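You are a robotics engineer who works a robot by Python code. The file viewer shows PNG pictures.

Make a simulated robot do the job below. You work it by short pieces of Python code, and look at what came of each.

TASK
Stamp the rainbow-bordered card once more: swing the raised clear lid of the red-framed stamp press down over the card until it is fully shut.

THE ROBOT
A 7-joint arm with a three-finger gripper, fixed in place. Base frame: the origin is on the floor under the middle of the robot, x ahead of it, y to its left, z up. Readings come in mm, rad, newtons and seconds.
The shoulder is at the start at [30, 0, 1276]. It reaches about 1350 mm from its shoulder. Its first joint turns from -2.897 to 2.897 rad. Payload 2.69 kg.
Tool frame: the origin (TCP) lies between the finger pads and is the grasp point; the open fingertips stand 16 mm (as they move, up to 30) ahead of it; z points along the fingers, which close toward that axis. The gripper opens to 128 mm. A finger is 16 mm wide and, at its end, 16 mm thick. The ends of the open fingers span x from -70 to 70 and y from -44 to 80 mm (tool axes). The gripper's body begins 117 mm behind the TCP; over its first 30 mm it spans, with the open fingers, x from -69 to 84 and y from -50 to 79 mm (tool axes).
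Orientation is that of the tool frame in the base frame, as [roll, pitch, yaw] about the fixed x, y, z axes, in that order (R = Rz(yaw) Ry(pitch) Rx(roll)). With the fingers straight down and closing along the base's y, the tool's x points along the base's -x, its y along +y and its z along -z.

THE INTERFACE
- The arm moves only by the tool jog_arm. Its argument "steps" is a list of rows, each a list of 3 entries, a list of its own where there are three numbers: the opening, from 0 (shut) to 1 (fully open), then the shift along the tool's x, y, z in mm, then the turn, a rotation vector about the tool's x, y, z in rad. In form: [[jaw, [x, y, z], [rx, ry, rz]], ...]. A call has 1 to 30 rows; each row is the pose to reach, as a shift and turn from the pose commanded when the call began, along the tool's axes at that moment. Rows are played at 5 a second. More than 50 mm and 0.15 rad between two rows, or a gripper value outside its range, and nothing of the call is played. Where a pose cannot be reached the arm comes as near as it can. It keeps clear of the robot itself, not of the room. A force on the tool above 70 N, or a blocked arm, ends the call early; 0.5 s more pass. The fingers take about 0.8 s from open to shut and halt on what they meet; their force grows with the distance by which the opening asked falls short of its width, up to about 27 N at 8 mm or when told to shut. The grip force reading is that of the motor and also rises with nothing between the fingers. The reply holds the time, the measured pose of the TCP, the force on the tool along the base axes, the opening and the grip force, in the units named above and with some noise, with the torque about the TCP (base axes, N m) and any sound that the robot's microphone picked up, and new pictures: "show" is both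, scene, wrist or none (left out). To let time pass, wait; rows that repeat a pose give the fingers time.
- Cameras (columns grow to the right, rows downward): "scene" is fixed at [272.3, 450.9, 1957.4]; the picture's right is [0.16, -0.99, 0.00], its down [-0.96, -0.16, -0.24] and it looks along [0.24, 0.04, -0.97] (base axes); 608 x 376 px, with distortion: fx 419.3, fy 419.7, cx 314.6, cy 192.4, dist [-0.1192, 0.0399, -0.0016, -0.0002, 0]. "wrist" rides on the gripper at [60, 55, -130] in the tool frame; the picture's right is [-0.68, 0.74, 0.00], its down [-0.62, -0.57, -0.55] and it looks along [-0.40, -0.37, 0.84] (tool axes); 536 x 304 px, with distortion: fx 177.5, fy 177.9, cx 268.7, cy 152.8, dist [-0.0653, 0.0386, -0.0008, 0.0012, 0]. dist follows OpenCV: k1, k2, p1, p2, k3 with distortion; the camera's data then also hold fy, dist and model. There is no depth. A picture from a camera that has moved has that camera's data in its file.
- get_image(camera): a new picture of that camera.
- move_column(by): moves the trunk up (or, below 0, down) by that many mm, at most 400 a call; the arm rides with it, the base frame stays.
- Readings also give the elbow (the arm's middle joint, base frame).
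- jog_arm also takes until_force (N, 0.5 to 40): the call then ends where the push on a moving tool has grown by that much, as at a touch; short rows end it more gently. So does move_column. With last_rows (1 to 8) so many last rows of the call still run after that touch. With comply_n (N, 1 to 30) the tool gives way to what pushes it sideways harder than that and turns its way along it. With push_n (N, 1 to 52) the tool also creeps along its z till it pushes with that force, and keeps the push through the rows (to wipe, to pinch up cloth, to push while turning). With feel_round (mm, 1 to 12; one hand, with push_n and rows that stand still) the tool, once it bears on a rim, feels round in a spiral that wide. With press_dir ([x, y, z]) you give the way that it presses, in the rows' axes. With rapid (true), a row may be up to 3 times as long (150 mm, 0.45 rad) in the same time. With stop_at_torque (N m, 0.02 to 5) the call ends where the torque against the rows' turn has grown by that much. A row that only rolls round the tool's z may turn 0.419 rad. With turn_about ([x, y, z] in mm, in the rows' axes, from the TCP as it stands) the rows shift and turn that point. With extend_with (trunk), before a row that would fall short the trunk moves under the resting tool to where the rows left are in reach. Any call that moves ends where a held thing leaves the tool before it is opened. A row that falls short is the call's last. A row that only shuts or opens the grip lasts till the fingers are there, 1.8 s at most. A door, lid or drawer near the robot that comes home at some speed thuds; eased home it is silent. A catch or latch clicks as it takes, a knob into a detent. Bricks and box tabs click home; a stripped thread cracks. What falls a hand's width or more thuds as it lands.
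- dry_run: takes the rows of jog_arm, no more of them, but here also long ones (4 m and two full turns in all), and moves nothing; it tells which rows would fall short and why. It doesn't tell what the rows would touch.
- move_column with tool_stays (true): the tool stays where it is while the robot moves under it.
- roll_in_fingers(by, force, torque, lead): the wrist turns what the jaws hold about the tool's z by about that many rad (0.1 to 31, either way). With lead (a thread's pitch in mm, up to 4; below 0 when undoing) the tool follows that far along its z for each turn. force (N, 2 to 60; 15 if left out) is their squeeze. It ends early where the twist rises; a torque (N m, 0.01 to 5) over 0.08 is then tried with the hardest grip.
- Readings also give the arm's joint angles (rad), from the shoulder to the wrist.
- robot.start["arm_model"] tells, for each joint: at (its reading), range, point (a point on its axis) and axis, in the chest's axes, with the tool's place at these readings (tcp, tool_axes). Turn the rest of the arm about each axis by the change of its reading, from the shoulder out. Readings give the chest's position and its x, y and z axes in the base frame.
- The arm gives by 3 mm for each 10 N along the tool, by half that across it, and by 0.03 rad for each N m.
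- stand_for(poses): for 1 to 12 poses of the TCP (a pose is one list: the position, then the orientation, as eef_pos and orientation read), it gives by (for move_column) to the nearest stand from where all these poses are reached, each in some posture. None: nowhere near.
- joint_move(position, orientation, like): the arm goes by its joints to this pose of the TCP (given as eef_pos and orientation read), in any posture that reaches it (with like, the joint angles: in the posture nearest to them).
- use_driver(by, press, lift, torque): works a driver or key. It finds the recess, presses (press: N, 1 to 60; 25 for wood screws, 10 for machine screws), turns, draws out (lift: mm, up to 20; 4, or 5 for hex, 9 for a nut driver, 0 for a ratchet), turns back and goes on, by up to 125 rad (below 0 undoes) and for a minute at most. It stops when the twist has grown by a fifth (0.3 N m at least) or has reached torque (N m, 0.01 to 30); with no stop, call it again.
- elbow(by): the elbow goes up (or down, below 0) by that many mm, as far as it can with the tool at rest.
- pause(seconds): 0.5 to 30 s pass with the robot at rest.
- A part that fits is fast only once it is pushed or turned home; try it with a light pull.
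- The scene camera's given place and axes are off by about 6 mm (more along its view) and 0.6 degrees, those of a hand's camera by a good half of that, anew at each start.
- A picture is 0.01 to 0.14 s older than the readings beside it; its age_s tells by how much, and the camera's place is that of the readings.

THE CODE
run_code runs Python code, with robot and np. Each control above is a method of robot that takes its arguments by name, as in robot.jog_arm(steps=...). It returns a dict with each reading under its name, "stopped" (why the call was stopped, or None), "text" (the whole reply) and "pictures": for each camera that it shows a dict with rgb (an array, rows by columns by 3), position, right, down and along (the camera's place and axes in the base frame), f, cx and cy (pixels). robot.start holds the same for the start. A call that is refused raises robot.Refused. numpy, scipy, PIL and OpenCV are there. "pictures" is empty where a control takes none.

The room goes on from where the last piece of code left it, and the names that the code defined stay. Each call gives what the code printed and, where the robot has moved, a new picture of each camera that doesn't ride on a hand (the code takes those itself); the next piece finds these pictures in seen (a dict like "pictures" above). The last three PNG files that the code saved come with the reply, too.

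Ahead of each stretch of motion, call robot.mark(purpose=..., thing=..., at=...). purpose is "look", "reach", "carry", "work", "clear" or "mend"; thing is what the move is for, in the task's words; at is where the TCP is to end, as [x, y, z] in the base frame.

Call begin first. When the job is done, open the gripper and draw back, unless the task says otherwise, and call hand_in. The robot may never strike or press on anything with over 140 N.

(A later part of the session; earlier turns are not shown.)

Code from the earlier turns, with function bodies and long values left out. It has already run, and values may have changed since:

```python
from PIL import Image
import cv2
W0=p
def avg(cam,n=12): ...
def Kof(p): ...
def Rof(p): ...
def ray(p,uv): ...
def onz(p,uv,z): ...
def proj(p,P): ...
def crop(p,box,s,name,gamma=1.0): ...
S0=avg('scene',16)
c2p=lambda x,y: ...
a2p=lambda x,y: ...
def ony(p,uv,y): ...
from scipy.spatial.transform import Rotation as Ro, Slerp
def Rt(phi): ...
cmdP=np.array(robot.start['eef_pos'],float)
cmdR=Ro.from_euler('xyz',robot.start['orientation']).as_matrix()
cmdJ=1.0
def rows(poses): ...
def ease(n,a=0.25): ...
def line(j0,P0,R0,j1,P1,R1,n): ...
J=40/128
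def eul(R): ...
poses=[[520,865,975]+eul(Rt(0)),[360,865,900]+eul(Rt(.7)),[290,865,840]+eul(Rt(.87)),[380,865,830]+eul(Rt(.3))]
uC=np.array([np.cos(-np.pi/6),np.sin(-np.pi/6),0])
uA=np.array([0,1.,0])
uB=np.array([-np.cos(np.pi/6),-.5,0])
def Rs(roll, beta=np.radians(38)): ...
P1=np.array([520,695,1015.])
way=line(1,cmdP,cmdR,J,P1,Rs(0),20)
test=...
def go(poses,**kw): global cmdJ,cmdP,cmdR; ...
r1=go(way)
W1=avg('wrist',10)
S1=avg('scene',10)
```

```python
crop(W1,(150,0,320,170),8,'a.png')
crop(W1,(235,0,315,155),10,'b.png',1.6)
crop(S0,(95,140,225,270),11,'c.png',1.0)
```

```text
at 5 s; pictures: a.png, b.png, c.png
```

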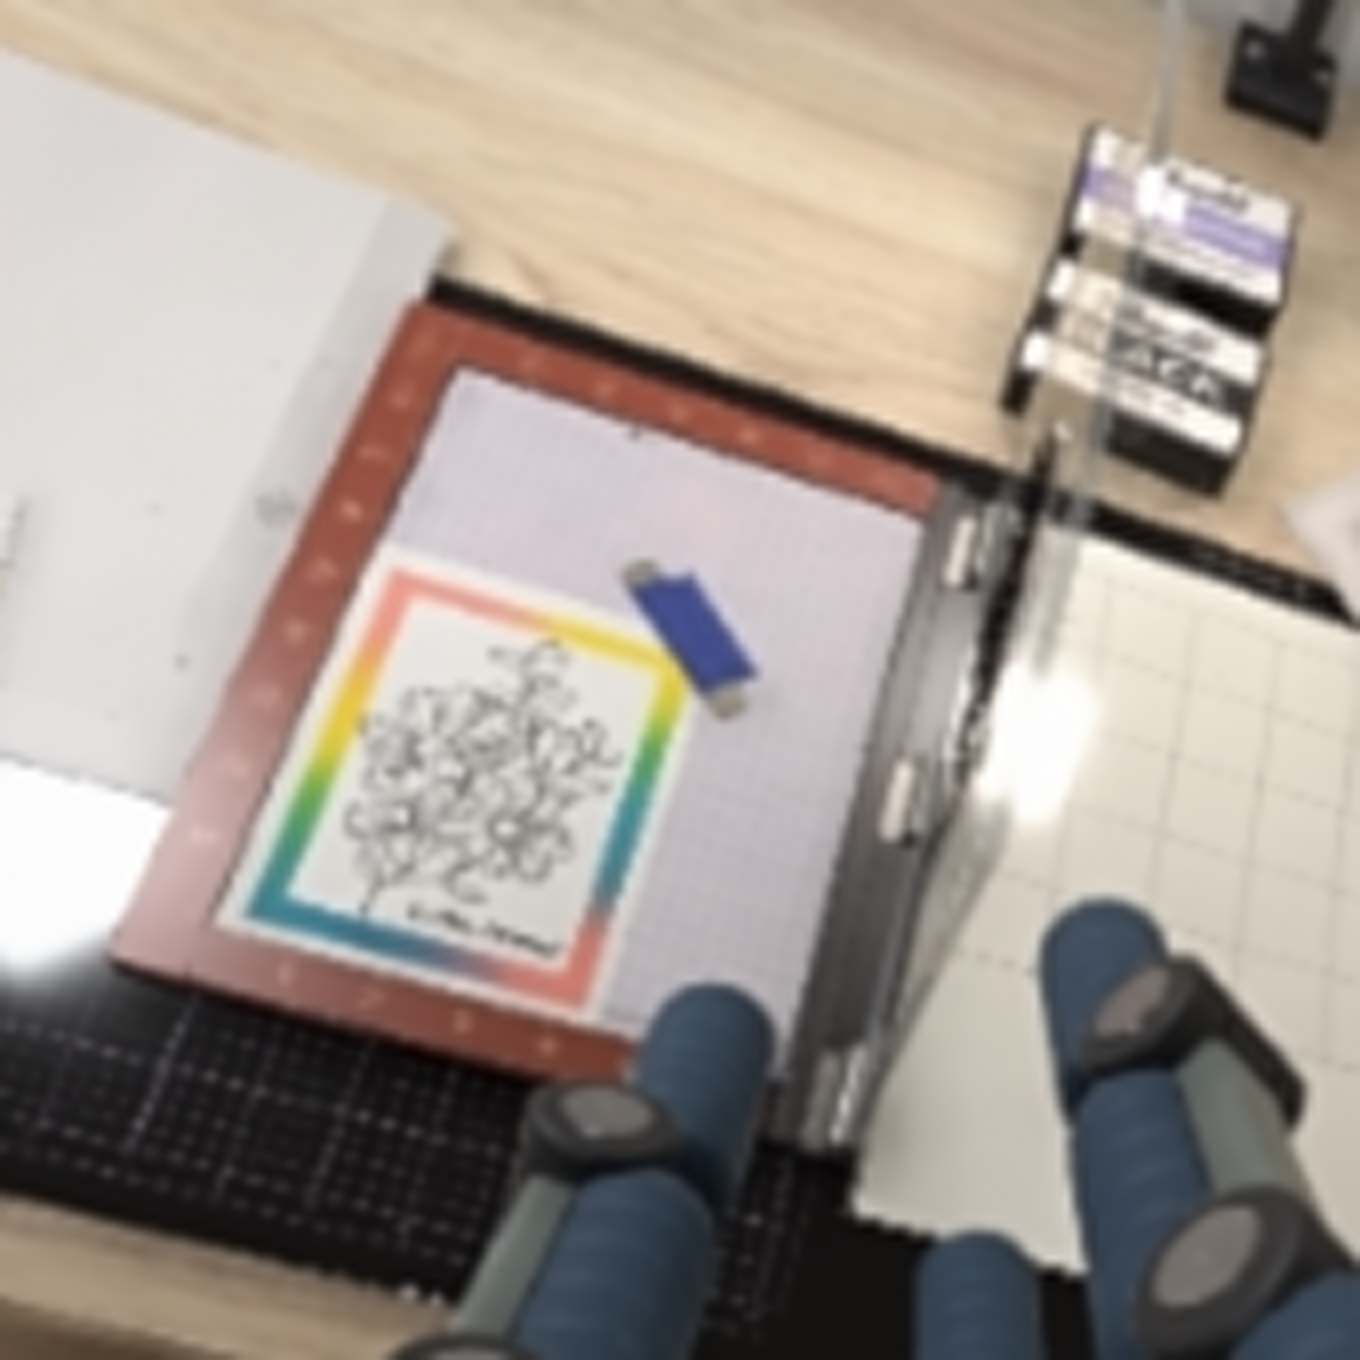

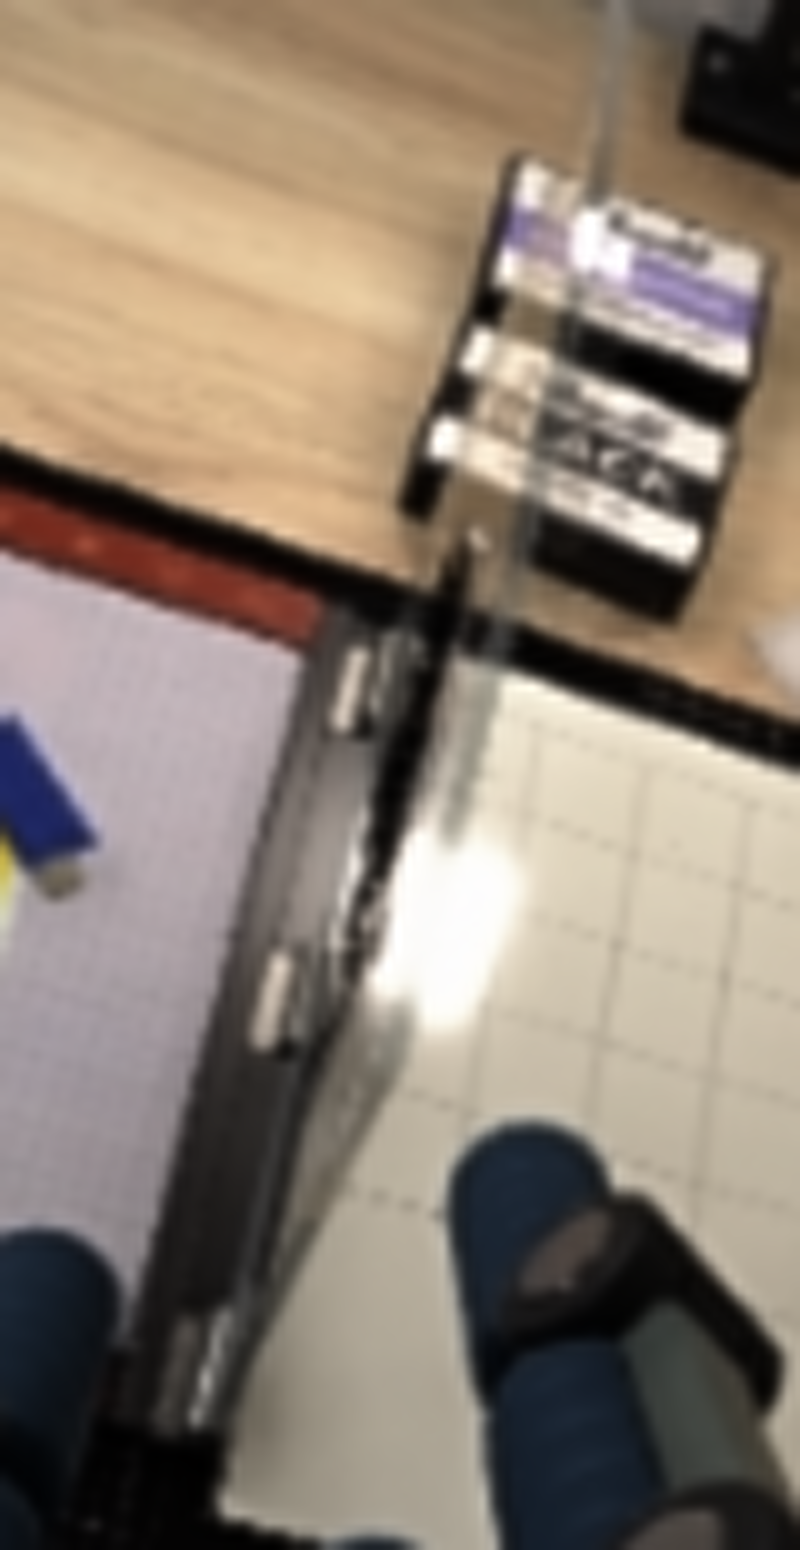

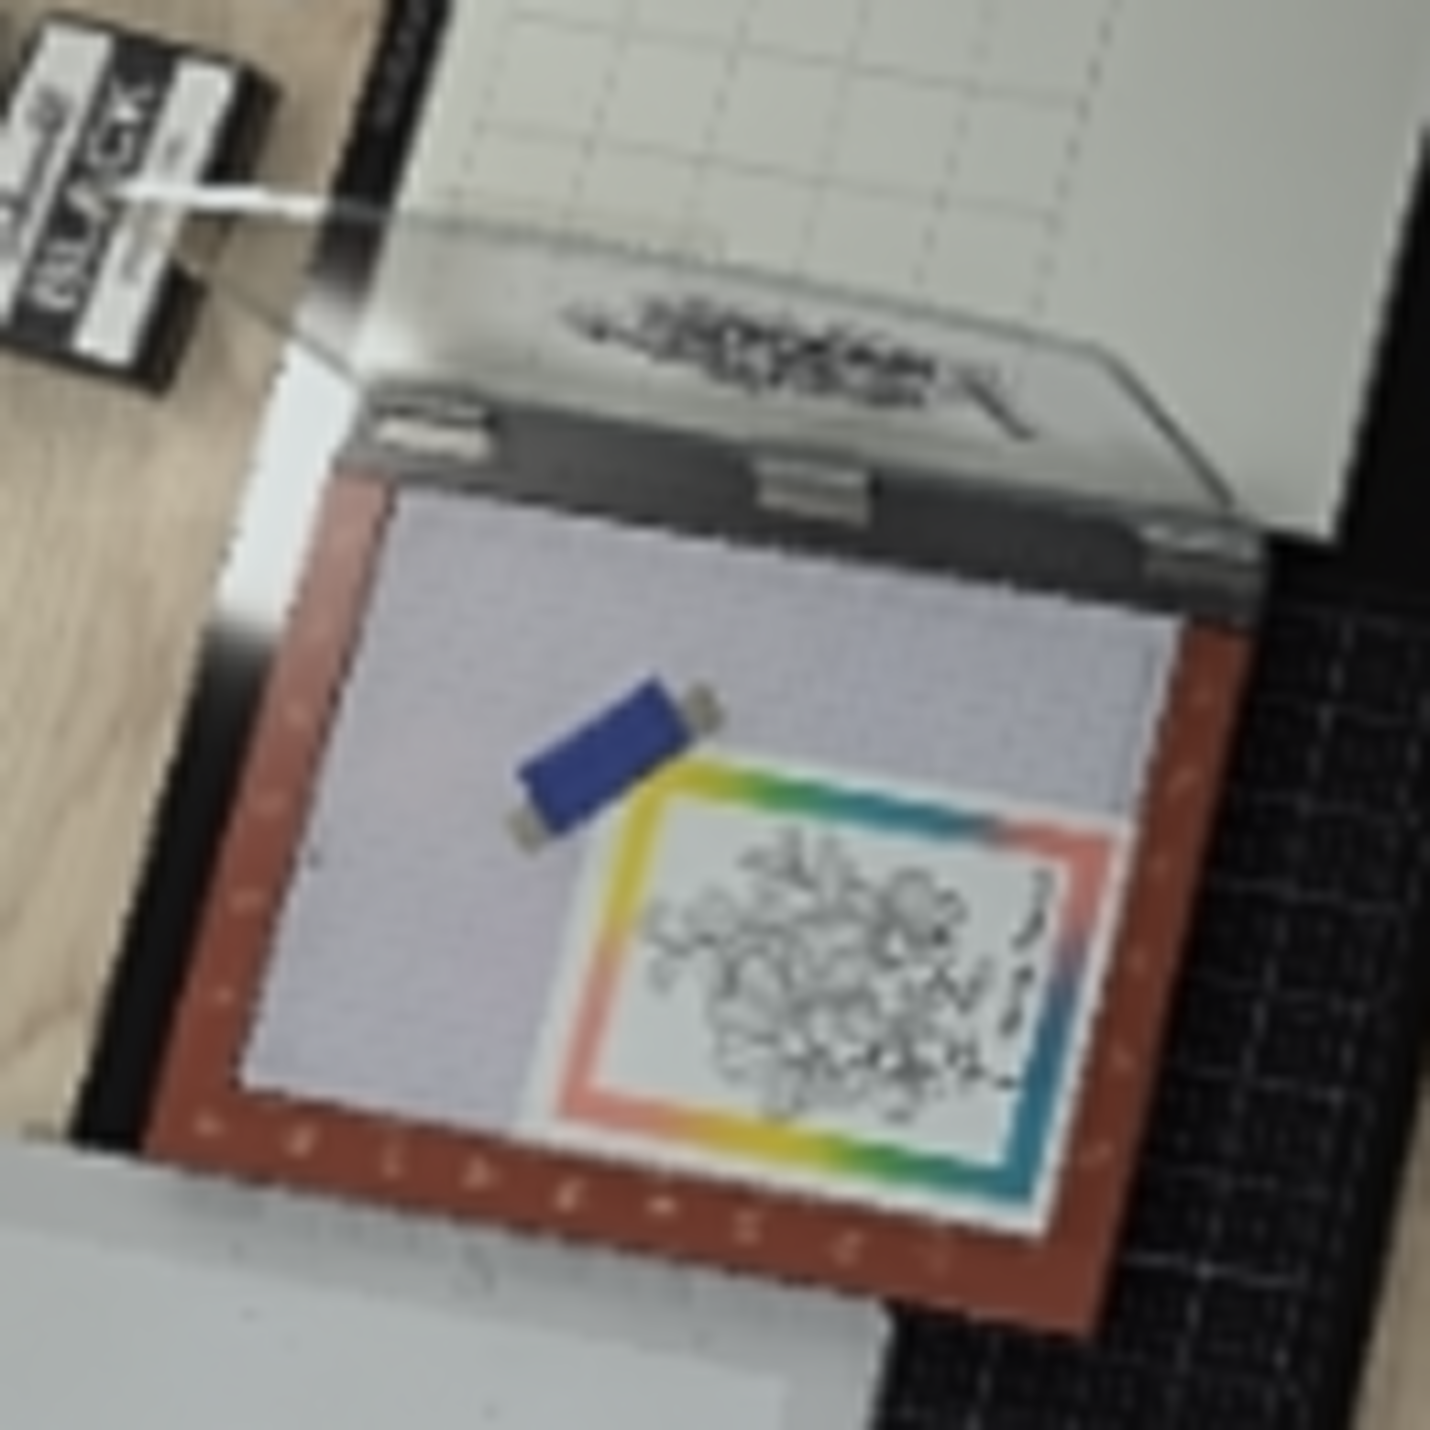

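```python
from scipy.optimize import least_squares
def px(box,s): return lambda q:(box[0]+(q[0]+.5)/s-.5,box[1]+(q[1]+.5)/s-.5)
wa=px((150,0),8); sc=px((95,140),11); f3=px((0,0),3); sb=px((0,60),8); ss=px((80,80),6); s0c=px((450,0),8); wb=px((235,0),10)
C=[('fFL',wa((415,299)),sc((143,1150)),0),('fNL',wa((108,950)),sc((1085,1333)),0),('iFL',wa((457,369)),sc((240,1083)),1),('iNL',wa((215,926)),sc((1042,1236)),0),
('iFR',wa((922,521)),sc((394,488)),1),('rFR',wa((941,480)),sc((333,471)),0),
('r1',wa((241,915)),sc((1031,1207)),1),('r2',wa((394,568)),sc((556,1115)),1),('r3',wa((585,1011)),sc((1116,836)),1),
('q1',wa((286,895)),sc((1001,1165)),1),('q2',wa((415,602)),sc((598,1086)),1),('q3',wa((563,966)),sc((1066,866)),1),('q4',wa((659,672)),sc((667,795)),1),
('m1',wa((640,573)),sc((525,830)),0),('m2',wa((729,703)),sc((703,706)),0),
('b1',f3((1091,407)),f3((590,273)),2),('b2',f3((1306,462)),f3((637,57)),2),('b3',f3((1348,668)),f3((824,72)),2),('b4',f3((1099,627)),f3((785,293)),2),
('g',wa((853,1213)),sc((1335,543)),3),('p1',f3((404,400)),f3((621,843)),3),('p2',f3((122,373)),f3((614,1012)),3),
('l1',wa((1257,52)),sb((345,646)),4),('l2',wa((1322,76)),sb((373,568)),4)]
def adj(p,e):
    q=dict(p); R=Rof(p); q['position']=np.array(p['position'])+R@e[:3]; R2=R@Ro.from_rotvec(e[3:6]).as_matrix()
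    q['right'],q['down'],q['along']=R2.T; return q
def pose(r): return np.array(r['eef_pos'],float),Ro.from_euler('xyz',r['orientation']).as_matrix()
def tips(r,zt):
    P,R=pose(r); rad=r['gripper_width']/2+8
    return np.array([P+R@(u*rad+[0,0,zt]) for u in (uC,uA,uB)])
def res(x):
    es,ew,zs,zt=x[:6],x[6:12],x[12:17],x[17:19]; XY=x[19:].reshape(-1,2)
    s=adj(S0,es); w=adj(W1,ew); w0=adj(W0,ew)
    P=np.c_[XY,[zs[c[3]] for c in C]]
    o=[((proj(w,P)-[c[1] for c in C])/.4).ravel(),((proj(s,P)-[c[2] for c in C])/.4).ravel()]
    T=tips(r1,zt[0]); T0=tips(robot.start,zt[1])
    o+=[((proj(w,T)-[wa(q) for q in((712,1043),(1103,960),(978,1290))])/.8).ravel(),((proj(s,T)-[ss(q) for q in((830,633),(805,510),(895,548))])/.7).ravel()]
    o+=[((proj(w0,T0)-[f3(q) for q in((563,374),(1000,278),(841,594))])/1.).ravel(),((proj(s,T0[:2])-[s0c(q) for q in((628,932),(238,645))])/.8).ravel()]
    o+=[es[:3]/[4,4,7],es[3:]/.007,ew[:3]/[2.2,2.2,3.5],ew[3:]/.004]
    return np.concatenate(o)
x0=np.r_[np.zeros(12),800,797,785,788,795,20,8,np.concatenate([onz(S0,c[2],800)[:2] for c in C])]
sol=least_squares(res,x0,x_scale='jac',loss='soft_l1'); x=sol.x
np.set_printoptions(suppress=True,precision=3,linewidth=150)
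sd=np.sqrt(np.diag(np.linalg.inv(sol.jac.T@sol.jac)))
print(x[:19]); print(sd[:19]); print('rms',np.sqrt(np.mean(res(x)**2))); print(res(x)[-34:])
for c,xy in zip(C,x[19:].reshape(-1,2)): print(c[0],xy.round(1),x[12+c[3]].round(1))
es,ew=x[:6],x[6:12]; s=adj(S0,es); w=adj(W1,ew)
def tri(obs):
    A=np.zeros((3,3));b=np.zeros(3)
    for p,uv in obs:
        d=ray(p,uv);M=np.eye(3)-np.outer(d,d);A+=M;b+=M@p['position']
    X=np.linalg.solve(A,b); return X.round(1),[np.round(proj(p,X)[0]-uv,2) for p,uv in obs]
print('hinge mid',tri([(w,wa((915,803))),(s,sc((812,485)))]))
print('hinge far',tri([(w,wa((976,555))),(s,sc((435,420)))]))
print('hinge near',tri([(w,wa((838,1097))),(s,sc((1203,555)))]))
print('lid corner',tri([(w,wb((415,985))),(s,sc((1098,348)))]))
```

```text
[  0.056   0.919  -5.003   0.002   0.005  -0.006   2.326  -4.362  -1.514   0.001  -0.004  -0.001 764.55  763.568 751.897 750.992 763.589  28.336
  12.069]
[3.318 3.239 2.359 0.003 0.003 0.003 0.931 2.105 3.154 0.003 0.004 0.003 4.788 4.803 5.594 4.946 5.458 3.902 3.914]
rms 0.5139379072780943
[-0.364  0.685 -0.946  1.212 -0.851 -0.945 -0.554 -0.205 -0.136  0.69   0.081  1.201  1.193 -0.566  1.724 -0.8    1.415  0.363 -0.005 -0.537  0.086
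 -0.107  0.014  0.23  -0.715  0.286  0.77  -0.811  1.057 -1.983 -0.432  0.257 -1.075 -0.284]
fFL [ 314.  1065.9] 764.5
fNL [313. 802.] 764.5
iFL [ 335.9 1043.9] 763.6
iNL [336.5 818.3] 764.5
iFR [ 502.8 1045.6] 763.6
rFR [ 505.  1064.7] 764.5
r1 [342.3 823.8] 763.6
r2 [343.3 956. ] 763.6
r3 [443.3 823.7] 763.6
q1 [351.7 834. ] 763.6
q2 [353.1 946.2] 763.6
q3 [433.1 835.6] 763.6
q4 [432.7 947.8] 763.6
m1 [416.5 983.4] 764.5
m2 [457.6 943.6] 764.5
b1 [841.1 924.1] 751.9
b2 [1117.9  939.7] 751.9
b3 [1129.8  725.9] 751.9
b4 [851.4 711.2] 751.9
g [535.6 787.7] 751.0
p1 [264.5 755.6] 751.0
p2 [111.1 727.8] 751.0
l1 [ 593.5 1374.3] 763.6
l2 [ 626.5 1374.5] 763.6
hinge mid (array([524.6, 931.9, 758.4]), [array([-0.04, -0.01]), array([ 0.01, -0.04])])
hinge far (array([ 524.6, 1041.7,  759.8]), [array([-0.07, -0.01]), array([ 0.02, -0.06])])
hinge near (array([522.6, 818.6, 763. ]), [array([-0.03,  0.01]), array([-0.  , -0.03])])
lid corner (array([524.9, 792.6, 963.5]), [array([-0.85,  0.06]), array([-0.02, -0.45])])
at 5 s; pictures: none, as the robot has not moved
```

```python
Tc=np.array([60,55,-130.])
P_,R_=pose(robot.start); Rc=R_.T@Rof(W0); print(Rc, R_.T@(W0['position']-P_))
P_,R_=pose(r1); print(R_.T@Rof(W1), R_.T@(W1['position']-P_))
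pp=[robot.get_image(camera='wrist')['pictures']['wrist'] for i in range(5)]
print(np.array([p['position'] for p in pp]))
def res2(x): return np.r_[res(x),(x[18]-8)/.7,(x[17]-22)/1.]
sol=least_squares(res2,x,x_scale='jac',loss='soft_l1'); x=sol.x
sd=np.sqrt(np.diag(np.linalg.inv(sol.jac.T@sol.jac)))
print(x[:19]); print(sd[:19]); print(res(x)[-34:])
for c,xy in list(zip(C,x[19:].reshape(-1,2)))[:9]: print(c[0],xy.round(1),x[12+c[3]].round(1))
es,ew=x[:6],x[6:12]; s=adj(S0,es); w=adj(W1,ew)
for n,a,b in (('mid',(915,803),(812,485)),('far',(976,555),(435,420)),('near',(838,1097),(1203,555))): print(n,tri([(w,wa(a)),(s,sc(b))]),onz(w,wa(a),768),onz(s,sc(b),768))
print('lid corner',tri([(w,wb((405,1030))),(s,sc((1098,348)))]))
def over(p,box,sc_,name,polys,gamma=1.0):
    a=p.get('flt',p['rgb']).astype(np.float32)[box[1]:box[3],box[0]:box[2]]
    a=cv2.resize(a,None,fx=sc_,fy=sc_,interpolation=cv2.INTER_CUBIC); a=np.ascontiguousarray((255*(np.clip(a,0,255)/255)**gamma).astype(np.uint8))
    for Q,col in polys:
        Q=np.array(Q,float); Q=np.concatenate([np.linspace(Q[i],Q[i+1],12) for i in range(len(Q)-1)])
        uv=(proj(p,Q)-box[:2]+.5)*sc_-.5
        cv2.polylines(a,[np.clip(uv,-1e5,1e5).round().astype(np.int32)],False,col,1,cv2.LINE_AA)
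    Image.fromarray(a).save(name)
def lidpoly(th,H=(522,768),L=190,y0=801,y1=1063):
    d=np.array([-np.cos(th),0,np.sin(th)])*L; a=np.array([H[0],y0,H[1]]); b=np.array([H[0]+1,y1,H[1]])
    return [a,a+d,b+d,b,a]
pl=[(lidpoly(np.radians(91)),(255,0,0))]
over(w,(235,0,315,155),10,'a.png',pl,1.4); over(s,(95,140,225,210),12,'b.png',pl)
```

```text
[[-0.677 -0.616 -0.403]
 [ 0.736 -0.566 -0.371]
 [ 0.001 -0.548  0.837]] [  58.432   53.388 -130.032]
[[-0.676 -0.617 -0.403]
 [ 0.737 -0.565 -0.37 ]
 [ 0.001 -0.547  0.837]] [  58.326   56.134 -130.912]
[[ 496.6  639.3 1156.6]
 [ 496.6  639.3 1156.6]
 [ 496.6  639.3 1156.6]
 [ 496.6  639.3 1156.6]
 [ 496.6  639.3 1156.6]]
[  0.878   0.108  -3.92    0.002   0.007  -0.008   2.392  -1.862  -4.999  -0.     -0.005  -0.003 768.892 767.972 755.972 755.491 767.466  22.733
   7.852]
[3.39  3.146 2.2   0.003 0.003 0.002 0.934 0.855 1.947 0.003 0.004 0.003 3.807 3.802 5.202 3.973 4.685 1.109 0.686]
[-0.571  0.911 -0.704  1.459 -0.825 -0.472 -0.317 -0.053  0.142  0.685  0.404  1.285  1.232 -1.112  1.874 -1.172  1.368  0.028  0.042 -0.527 -0.064
 -0.463  0.22   0.027 -0.56   0.307  1.06  -1.11   1.087 -0.847 -1.428 -0.012 -1.198 -0.696]
fFL [ 314.7 1059. ] 768.9
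fNL [314.  796.8] 768.9
iFL [ 336.6 1037.2] 768.0
iNL [337.4 813.1] 768.9
iFR [ 502.4 1039.2] 768.0
rFR [ 504.6 1058.2] 768.9
r1 [343.1 818.5] 768.0
r2 [344.  949.9] 768.0
r3 [443.6 818.6] 768.0
mid (array([524.3, 926.1, 763. ]), [array([-0.03, -0.01]), array([ 0.02, -0.03])]) [524.078 922.561 768.   ] [523.136 924.034 768.   ]
far (array([ 524.1, 1035.3,  764.1]), [array([-0.06, -0.01]), array([ 0.02, -0.06])]) [ 524.058 1031.624  768.   ] [ 523.078 1033.352  768.   ]
near (array([522.4, 813.4, 768.1]), [array([-0.02,  0.01]), array([ 0.  , -0.02])]) [522.521 813.503 768.   ] [522.388 813.316 768.   ]
lid corner (array([528.2, 793.7, 949.5]), [array([-0.06, -0.01]), array([ 0.02, -0.03])])
at 5 s; pictures: a.png, b.png
```

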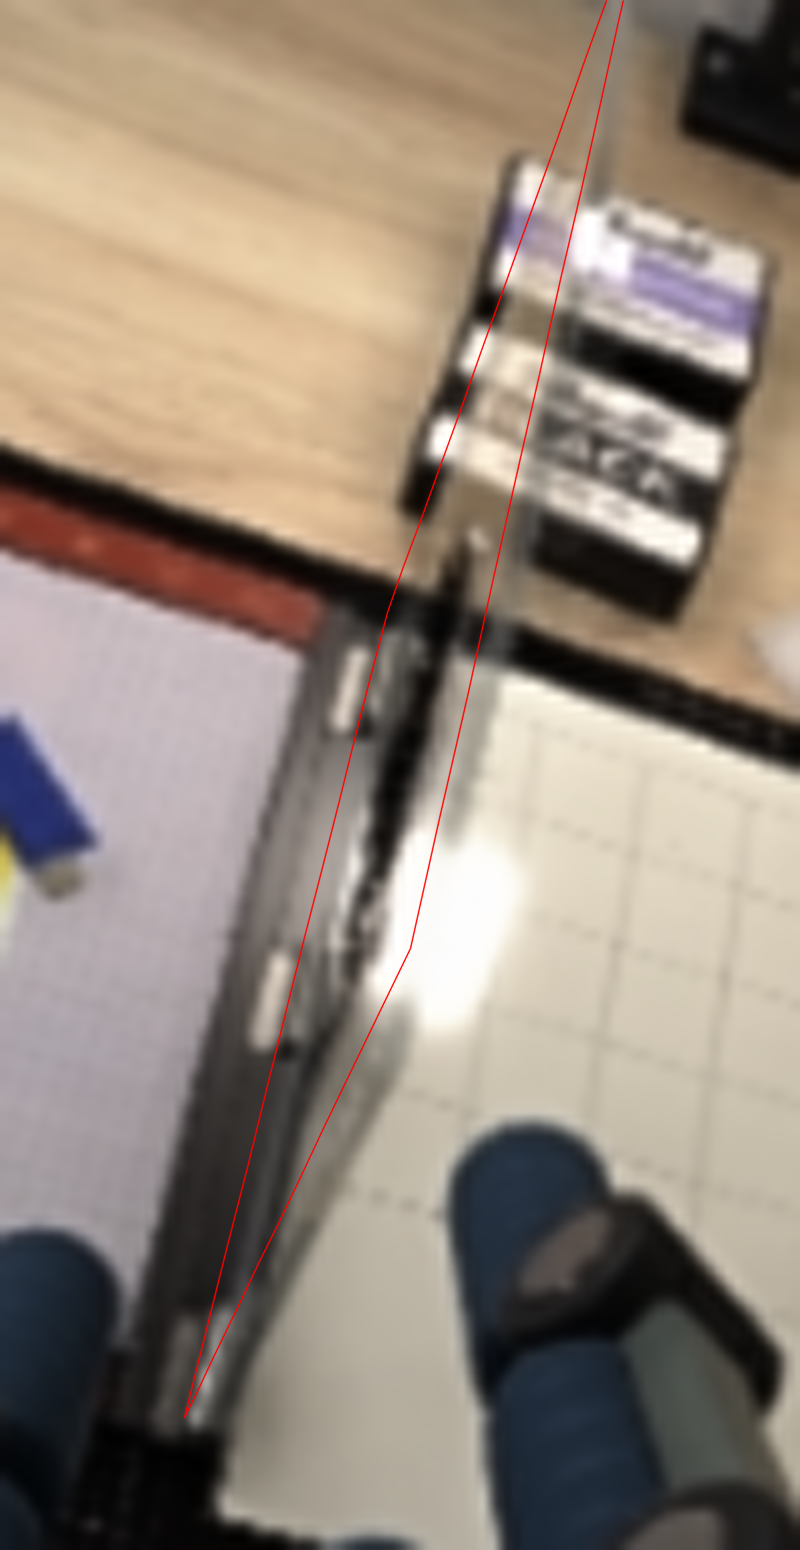

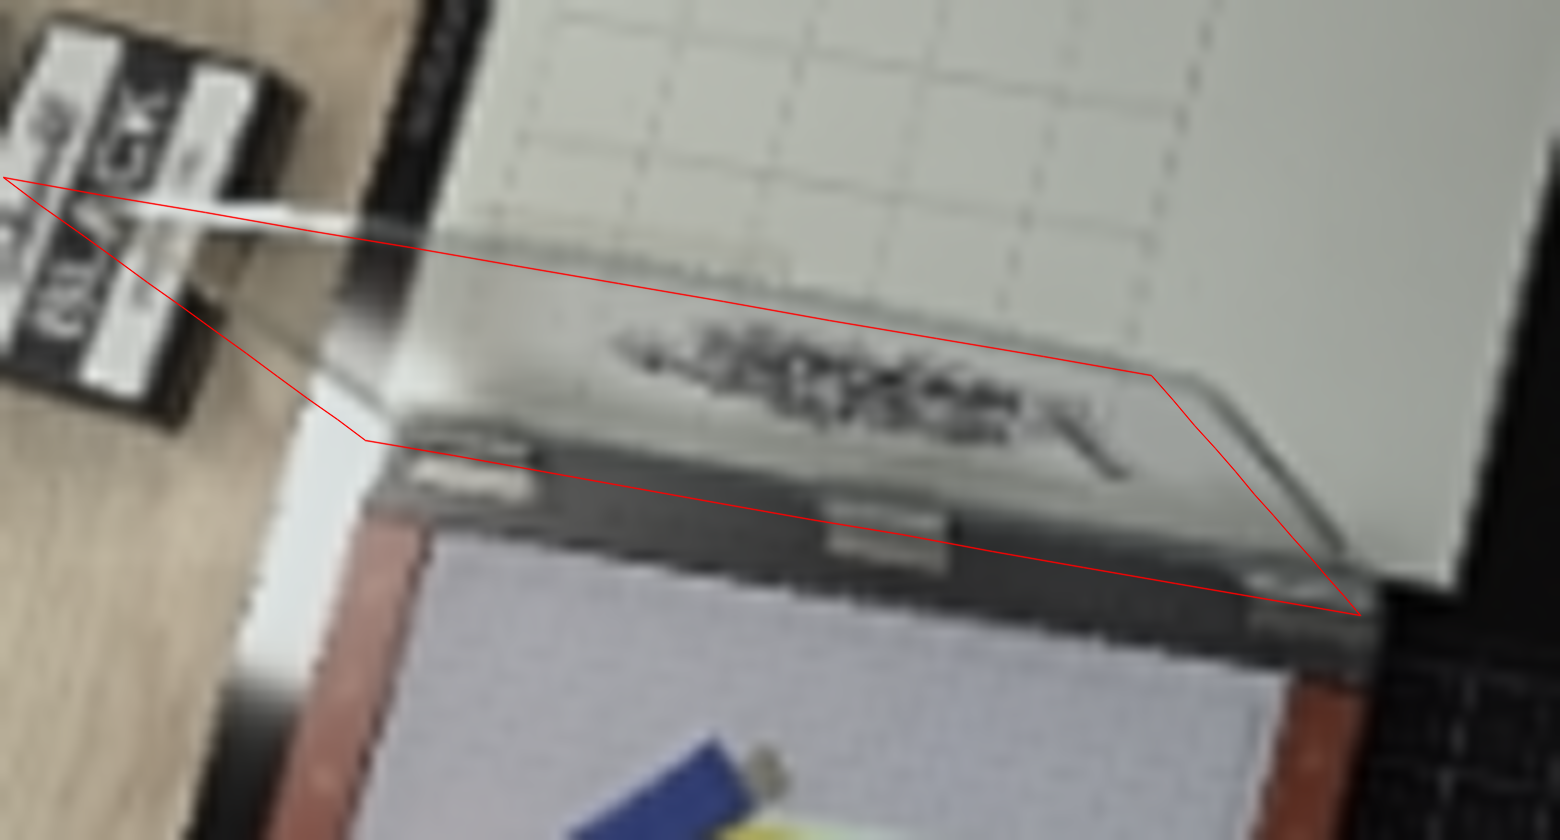

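```python
P2=np.array([535,790,918.])
app=[]
for s_ in ease(8,.35):
    P=P1+(P2-P1)*s_; P[0]=P1[0]+(P2[0]-P1[0])*(1-(1-s_)**3)
    app.append((J,P,Rs(0)))
robot.mark(purpose='reach',thing='raised clear lid of the stamp press',at=[535,790,918])
r2=go(app)
W2=avg('wrist',10); S2=avg('scene',10)
crop(W2,(0,0,536,304),3,'w.png')
crop(W2,(90,0,330,220),6,'a.png')
crop(S2,(95,130,275,270),8,'s.png')
```

```text
time_s: 6.9
eef_pos: [533.3, 789.1, 919.7]
orientation: [2.305, -0.406, 2.8]
wrist_force: [0.3, 0.3, 0.5]
moment: [0.01, -0.01, -0.01]
gripper_width: 39.8
finger_force: 0.0
joint angles: [-0.845, 0.681, 0.695, 1.208, 1.892, 0.583, -0.356]
elbow: [332.1, 339.0, 1496.7]
joints allow a turn about the tool's z of: [3.491, -3.316]
trunk travel left (down, up): [-223.0, 127.0]
chest position: [-0.6, 1.1, 1275.9]
chest axes: [[1.0, 0.0, -0.0001], [0.0, 1.0, -0.0001], [0.0001, 0.0001, 1.0]]
at 7 s; pictures: scene, w.png, a.png, s.png
```

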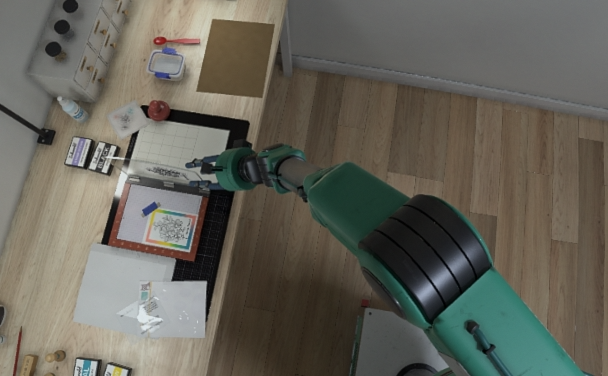

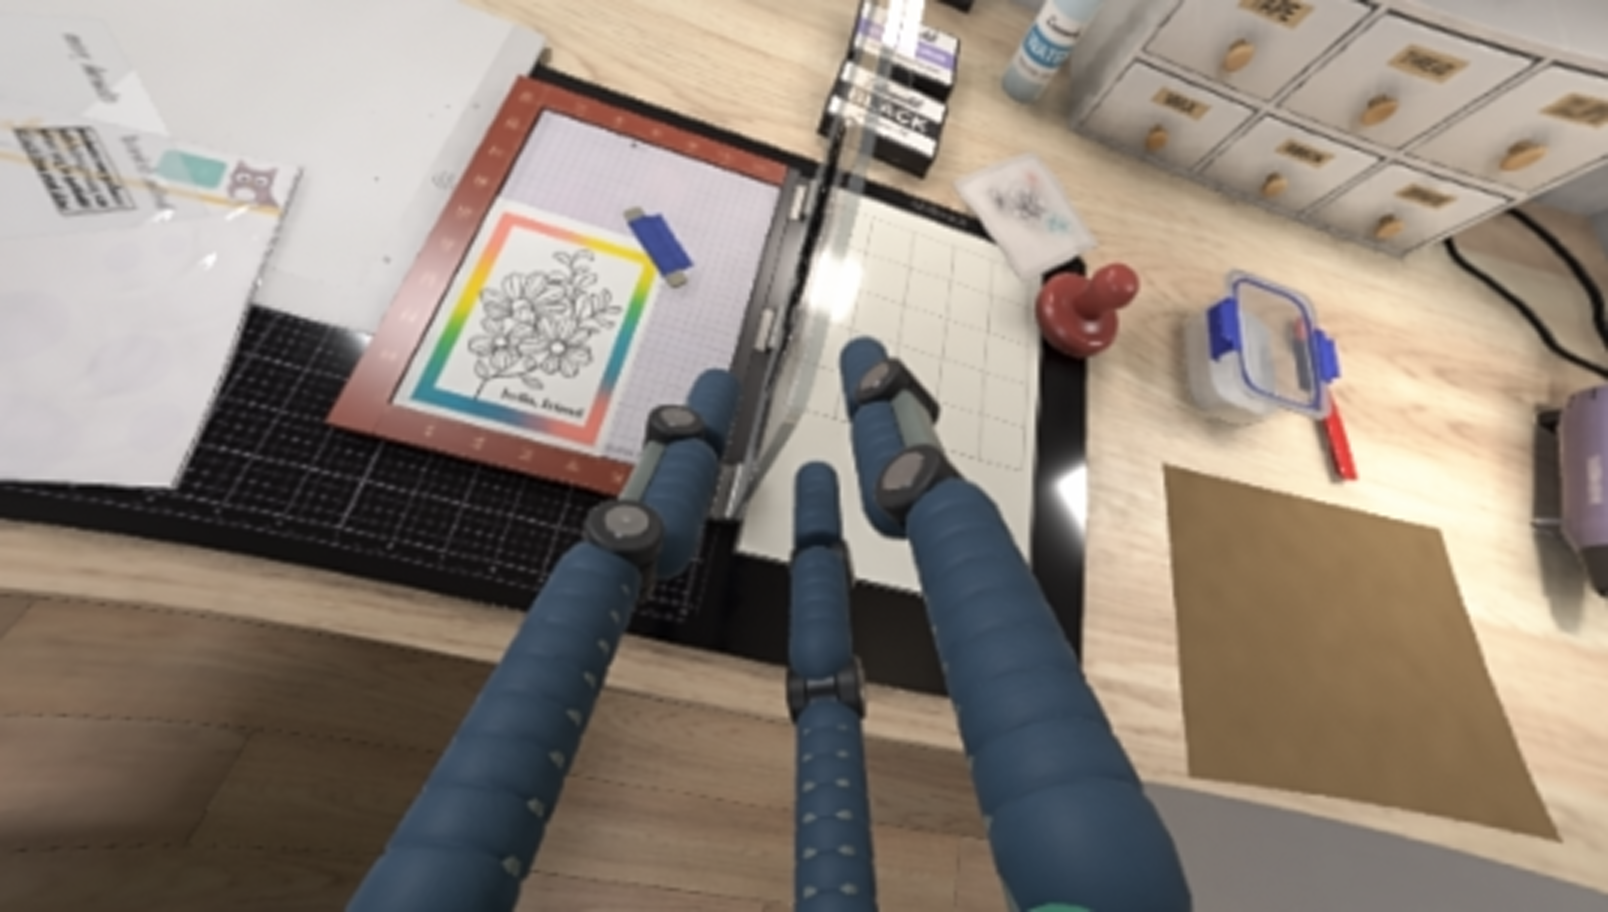

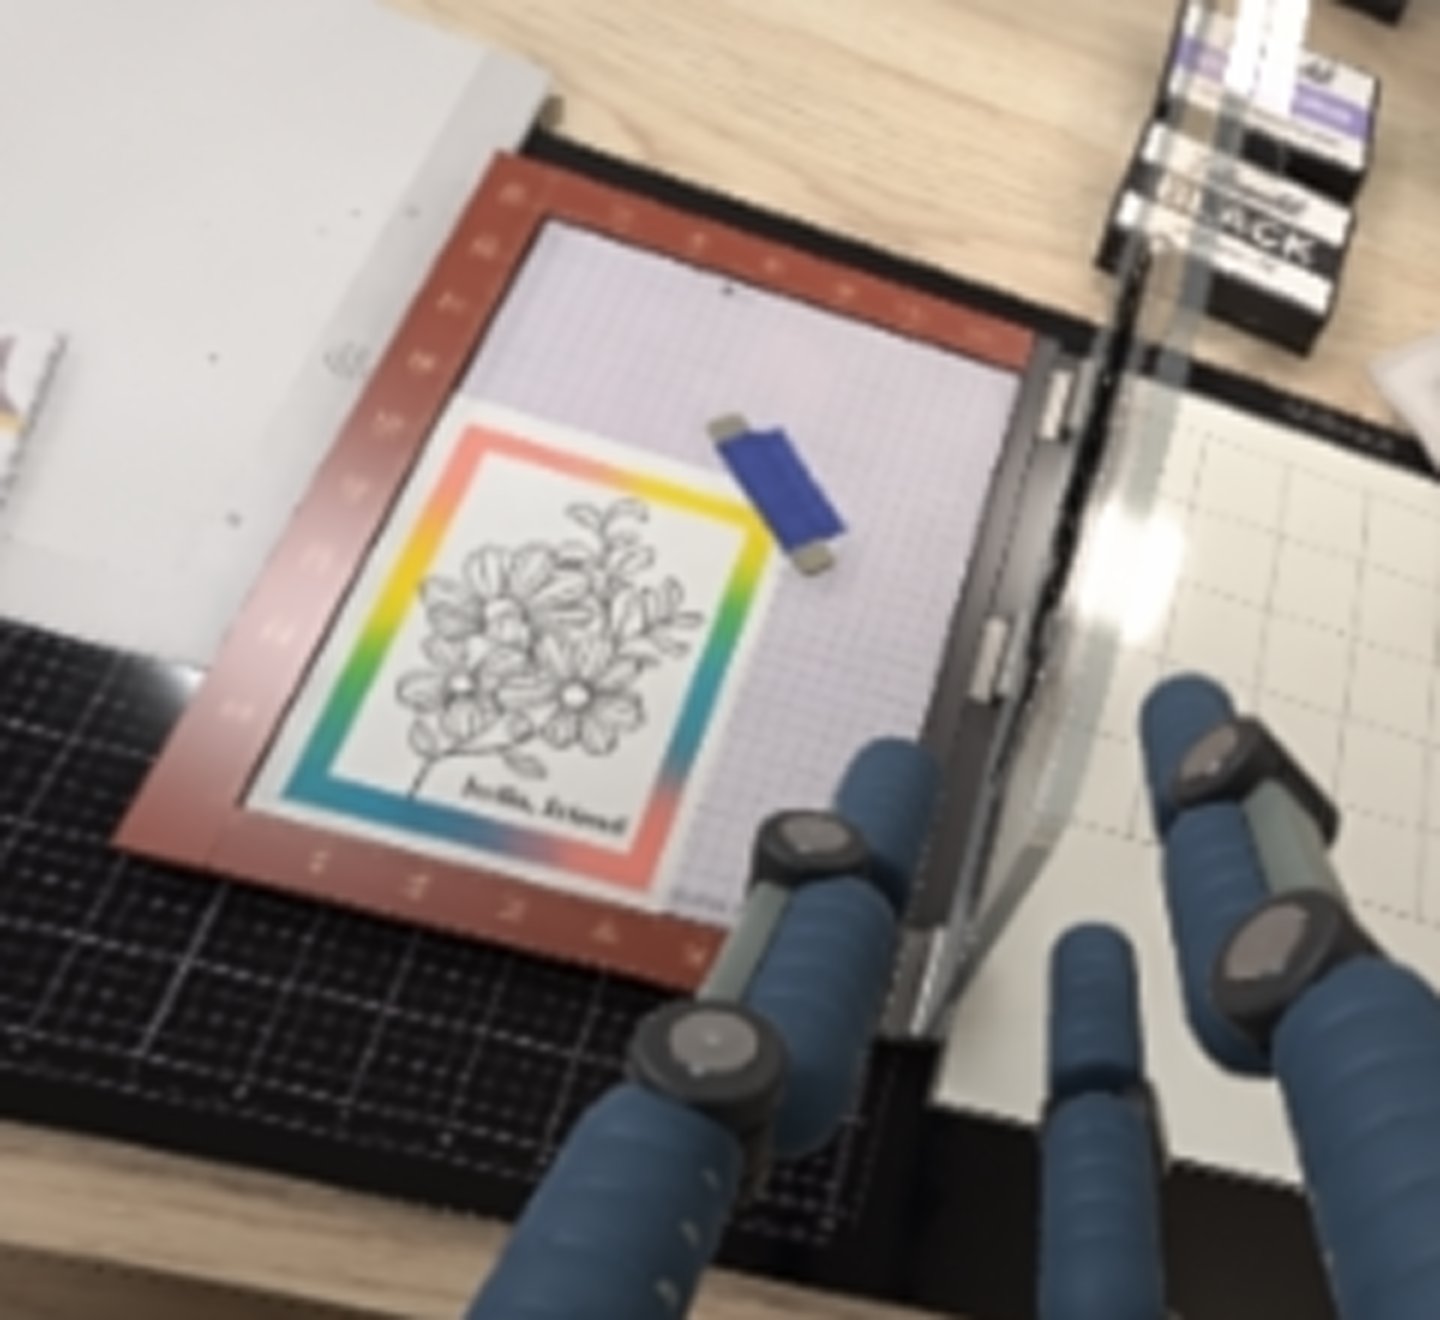

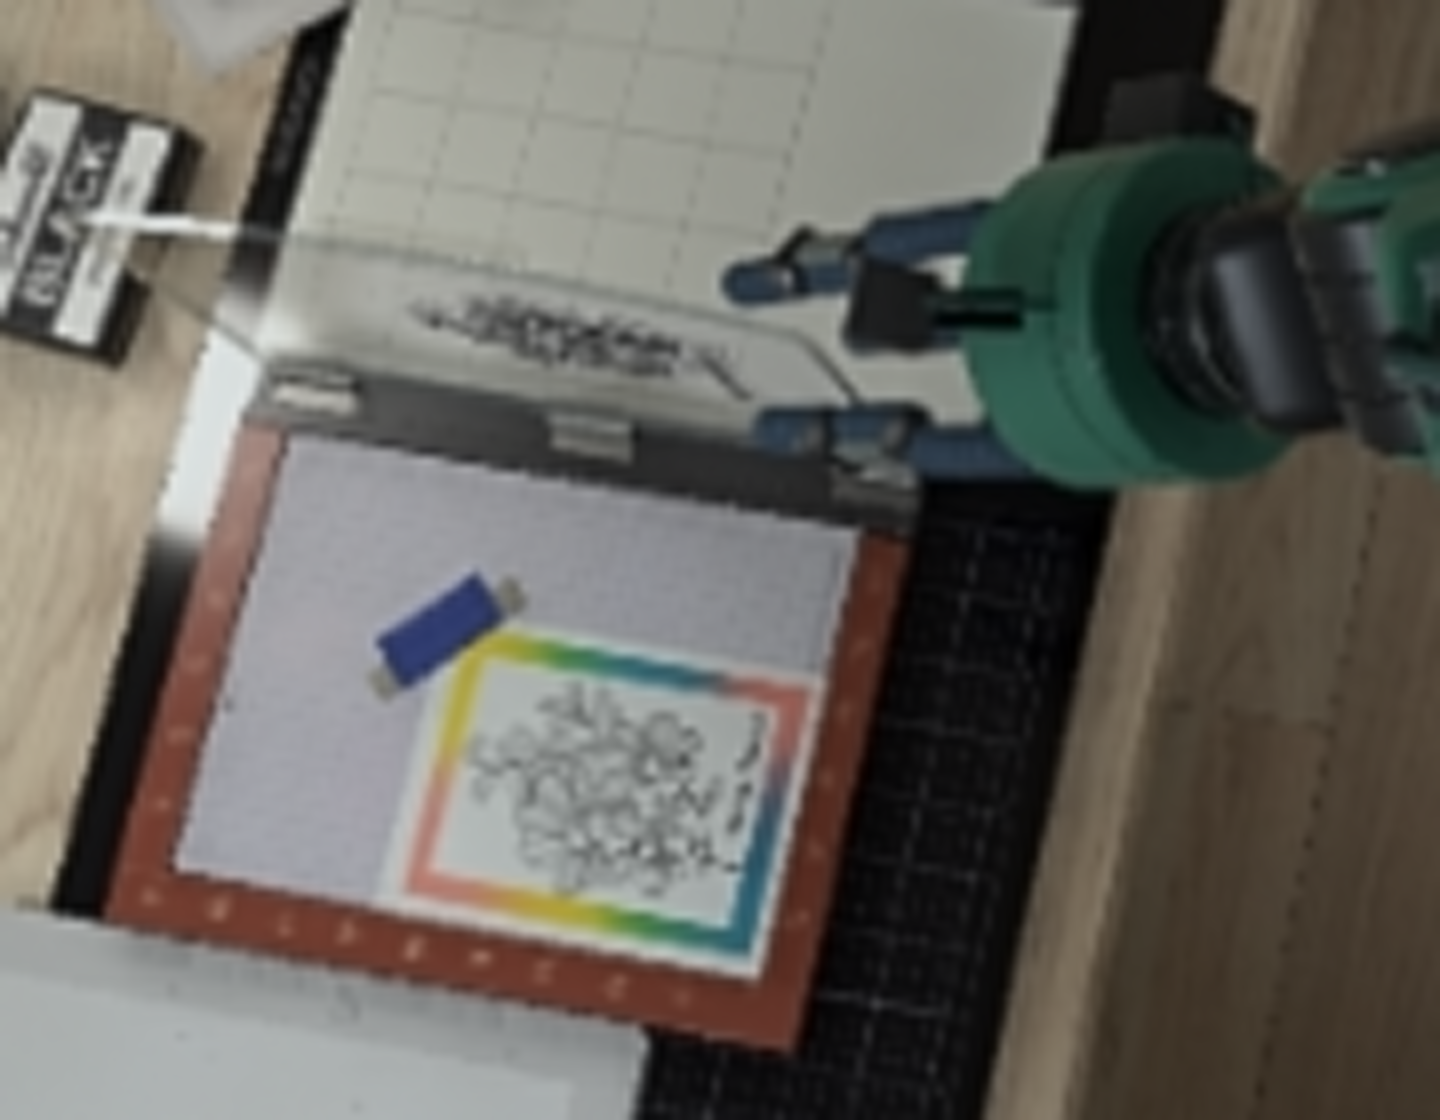

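```python
w2=px((90,0),6); s2=px((95,130),8)
O2={'fFL':w2((498,149)),'fNL':w2((112,843)),'iFL':w2((549,220)),'iNL':w2((236,807)),'iFR':w2((1021,373)),'rFR':w2((1037,331)),'r1':w2((279,799)),'r2':w2((470,424)),'r3':w2((648,893)),
'q1':w2((328,775)),'q2':w2((490,453)),'q3':w2((630,853)),'q4':w2((747,530)),'m1':w2((729,428)),'m2':w2((814,558)),
'b1':f3((1163,464)),'b2':f3((1440,529)),'b3':f3((1563,842)),'b4':f3((1189,777)),'g':w2((931,1101)),'p1':f3((175,486))}
O1={c[0]:c[1] for c in C}; names=[c[0] for c in C]
tipW=[wa(q) for q in((712,1043),(1103,960),(978,1290))]
views=[(W1,O1,r1,[ss(q) for q in((830,633),(805,510),(895,548))]),(W2,O2,r2,[s2(q) for q in((775,428),(745,283))])]
def res3(x):
    es,ew,zs,zt=x[:6],x[6:12],x[12:17],x[17:19]; n=len(C); XY=x[19:19+2*n].reshape(-1,2); dv=x[19+2*n:].reshape(-1,6)
    s=adj(S0,es); P=np.c_[XY,[zs[c[3]] for c in C]]
    o=[((proj(s,P)-[c[2] for c in C])/.35).ravel()]
    for (W,O,r,ts),d in zip(views,dv):
        w=adj(W,ew+d); k=list(O)
        o+=[((proj(w,P[[names.index(a) for a in k]])-[O[a] for a in k])/.35).ravel(),d[:3]/.7,d[3:]/.0015]
        T=tips(r,zt[0])
        o+=[((proj(w,T)-tipW)/1.2).ravel()]
        if ts: o+=[((proj(s,T[:len(ts)])-ts)/.7).ravel()]
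    T0=tips(robot.start,zt[1]); w0=adj(W0,ew)
    o+=[((proj(w0,T0)-[f3(q) for q in((563,374),(1000,278),(841,594))])/1.3).ravel(),((proj(s,T0[:2])-[s0c(q) for q in((628,932),(238,645))])/.8).ravel()]
    o+=[es[:3]/[4,4,7],es[3:]/.007,ew[:3]/[2.2,2.2,3.5],ew[3:]/.004,[(zt[1]-8)/1,(zt[0]-22)/1.]]
    return np.concatenate(o)
def fit():
    global x,es,ew,s
    x0=np.r_[x[:19+2*len(C)],np.zeros(6*len(views))]
    sol=least_squares(res3,x0,x_scale='jac',loss='soft_l1'); x=sol.x
    sd=np.sqrt(np.diag(np.linalg.inv(sol.jac.T@sol.jac)))
    print(x[:19]); print(sd[:23]); print('rms',np.sqrt(np.mean(res3(x)**2)))
    for c,xy in list(zip(C,x[19:19+2*len(C)].reshape(-1,2)))[:9]: print(c[0],xy.round(1),x[12+c[3]].round(1))
    es,ew=x[:6],x[6:12]; s=adj(S0,es)
    return [adj(v[0],ew+d) for v,d in zip(views,x[19+2*len(C):].reshape(-1,6))]
ws=fit()
print('corner',tri([(ws[0],wb((405,1030))),(ws[1],w2((1058,820))),(s,sc((1098,348)))]))
print('corner',tri([(ws[1],w2((1058,820))),(s,sc((1098,348)))]))
print('knuckle near',onz(ws[1],w2((929,980)),771),'mid',onz(ws[1],w2((1008,660)),771),'far',onz(ws[1],w2((1070,405)),771))
print('lid foot',onz(ws[1],w2((935,1035)),775))
print(tips(r2,22))
crop(W2,(225,40,300,185),10,'a.png',0.8)
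```

```text
[  0.309  -0.223  -2.849   0.002   0.009  -0.008   3.33   -2.101  -4.948  -0.     -0.007  -0.002 769.549 766.803 752.702 757.68  765.196  22.299
   7.991]
[3.165 2.94  2.011 0.003 0.003 0.002 0.837 0.823 1.743 0.003 0.003 0.003 2.763 2.771 3.647 2.934 3.891 0.953 0.915 1.403 2.362 1.132 1.486]
rms 0.606459933996456
fFL [ 314.3 1056.3] 769.5
fNL [314.1 794.8] 769.5
iFL [ 336.6 1036.4] 766.8
iNL [336.8 811.5] 769.5
iFR [ 502.5 1038.5] 766.8
rFR [ 504.3 1056.4] 769.5
r1 [343.3 817.5] 766.8
r2 [344. 949.] 766.8
r3 [443.  817.8] 766.8
corner (array([527.5, 790.6, 950.7]), [array([-0.57,  0.54]), array([ 1.43, -3.14]), array([0.63, 0.09])])
corner (array([530. , 795.9, 936.2]), [array([ 1.59, -1.05]), array([0.36, 0.51])])
knuckle near [524.332 812.572 771.   ] mid [523.793 920.096 771.   ] far [ 522.546 1027.986  771.   ]
lid foot [529.409 796.819 775.   ]
[[505.386 806.438 906.187]
 [547.255 821.311 925.187]
 [547.217 791.566 887.102]]
at 7 s; pictures: a.png
```

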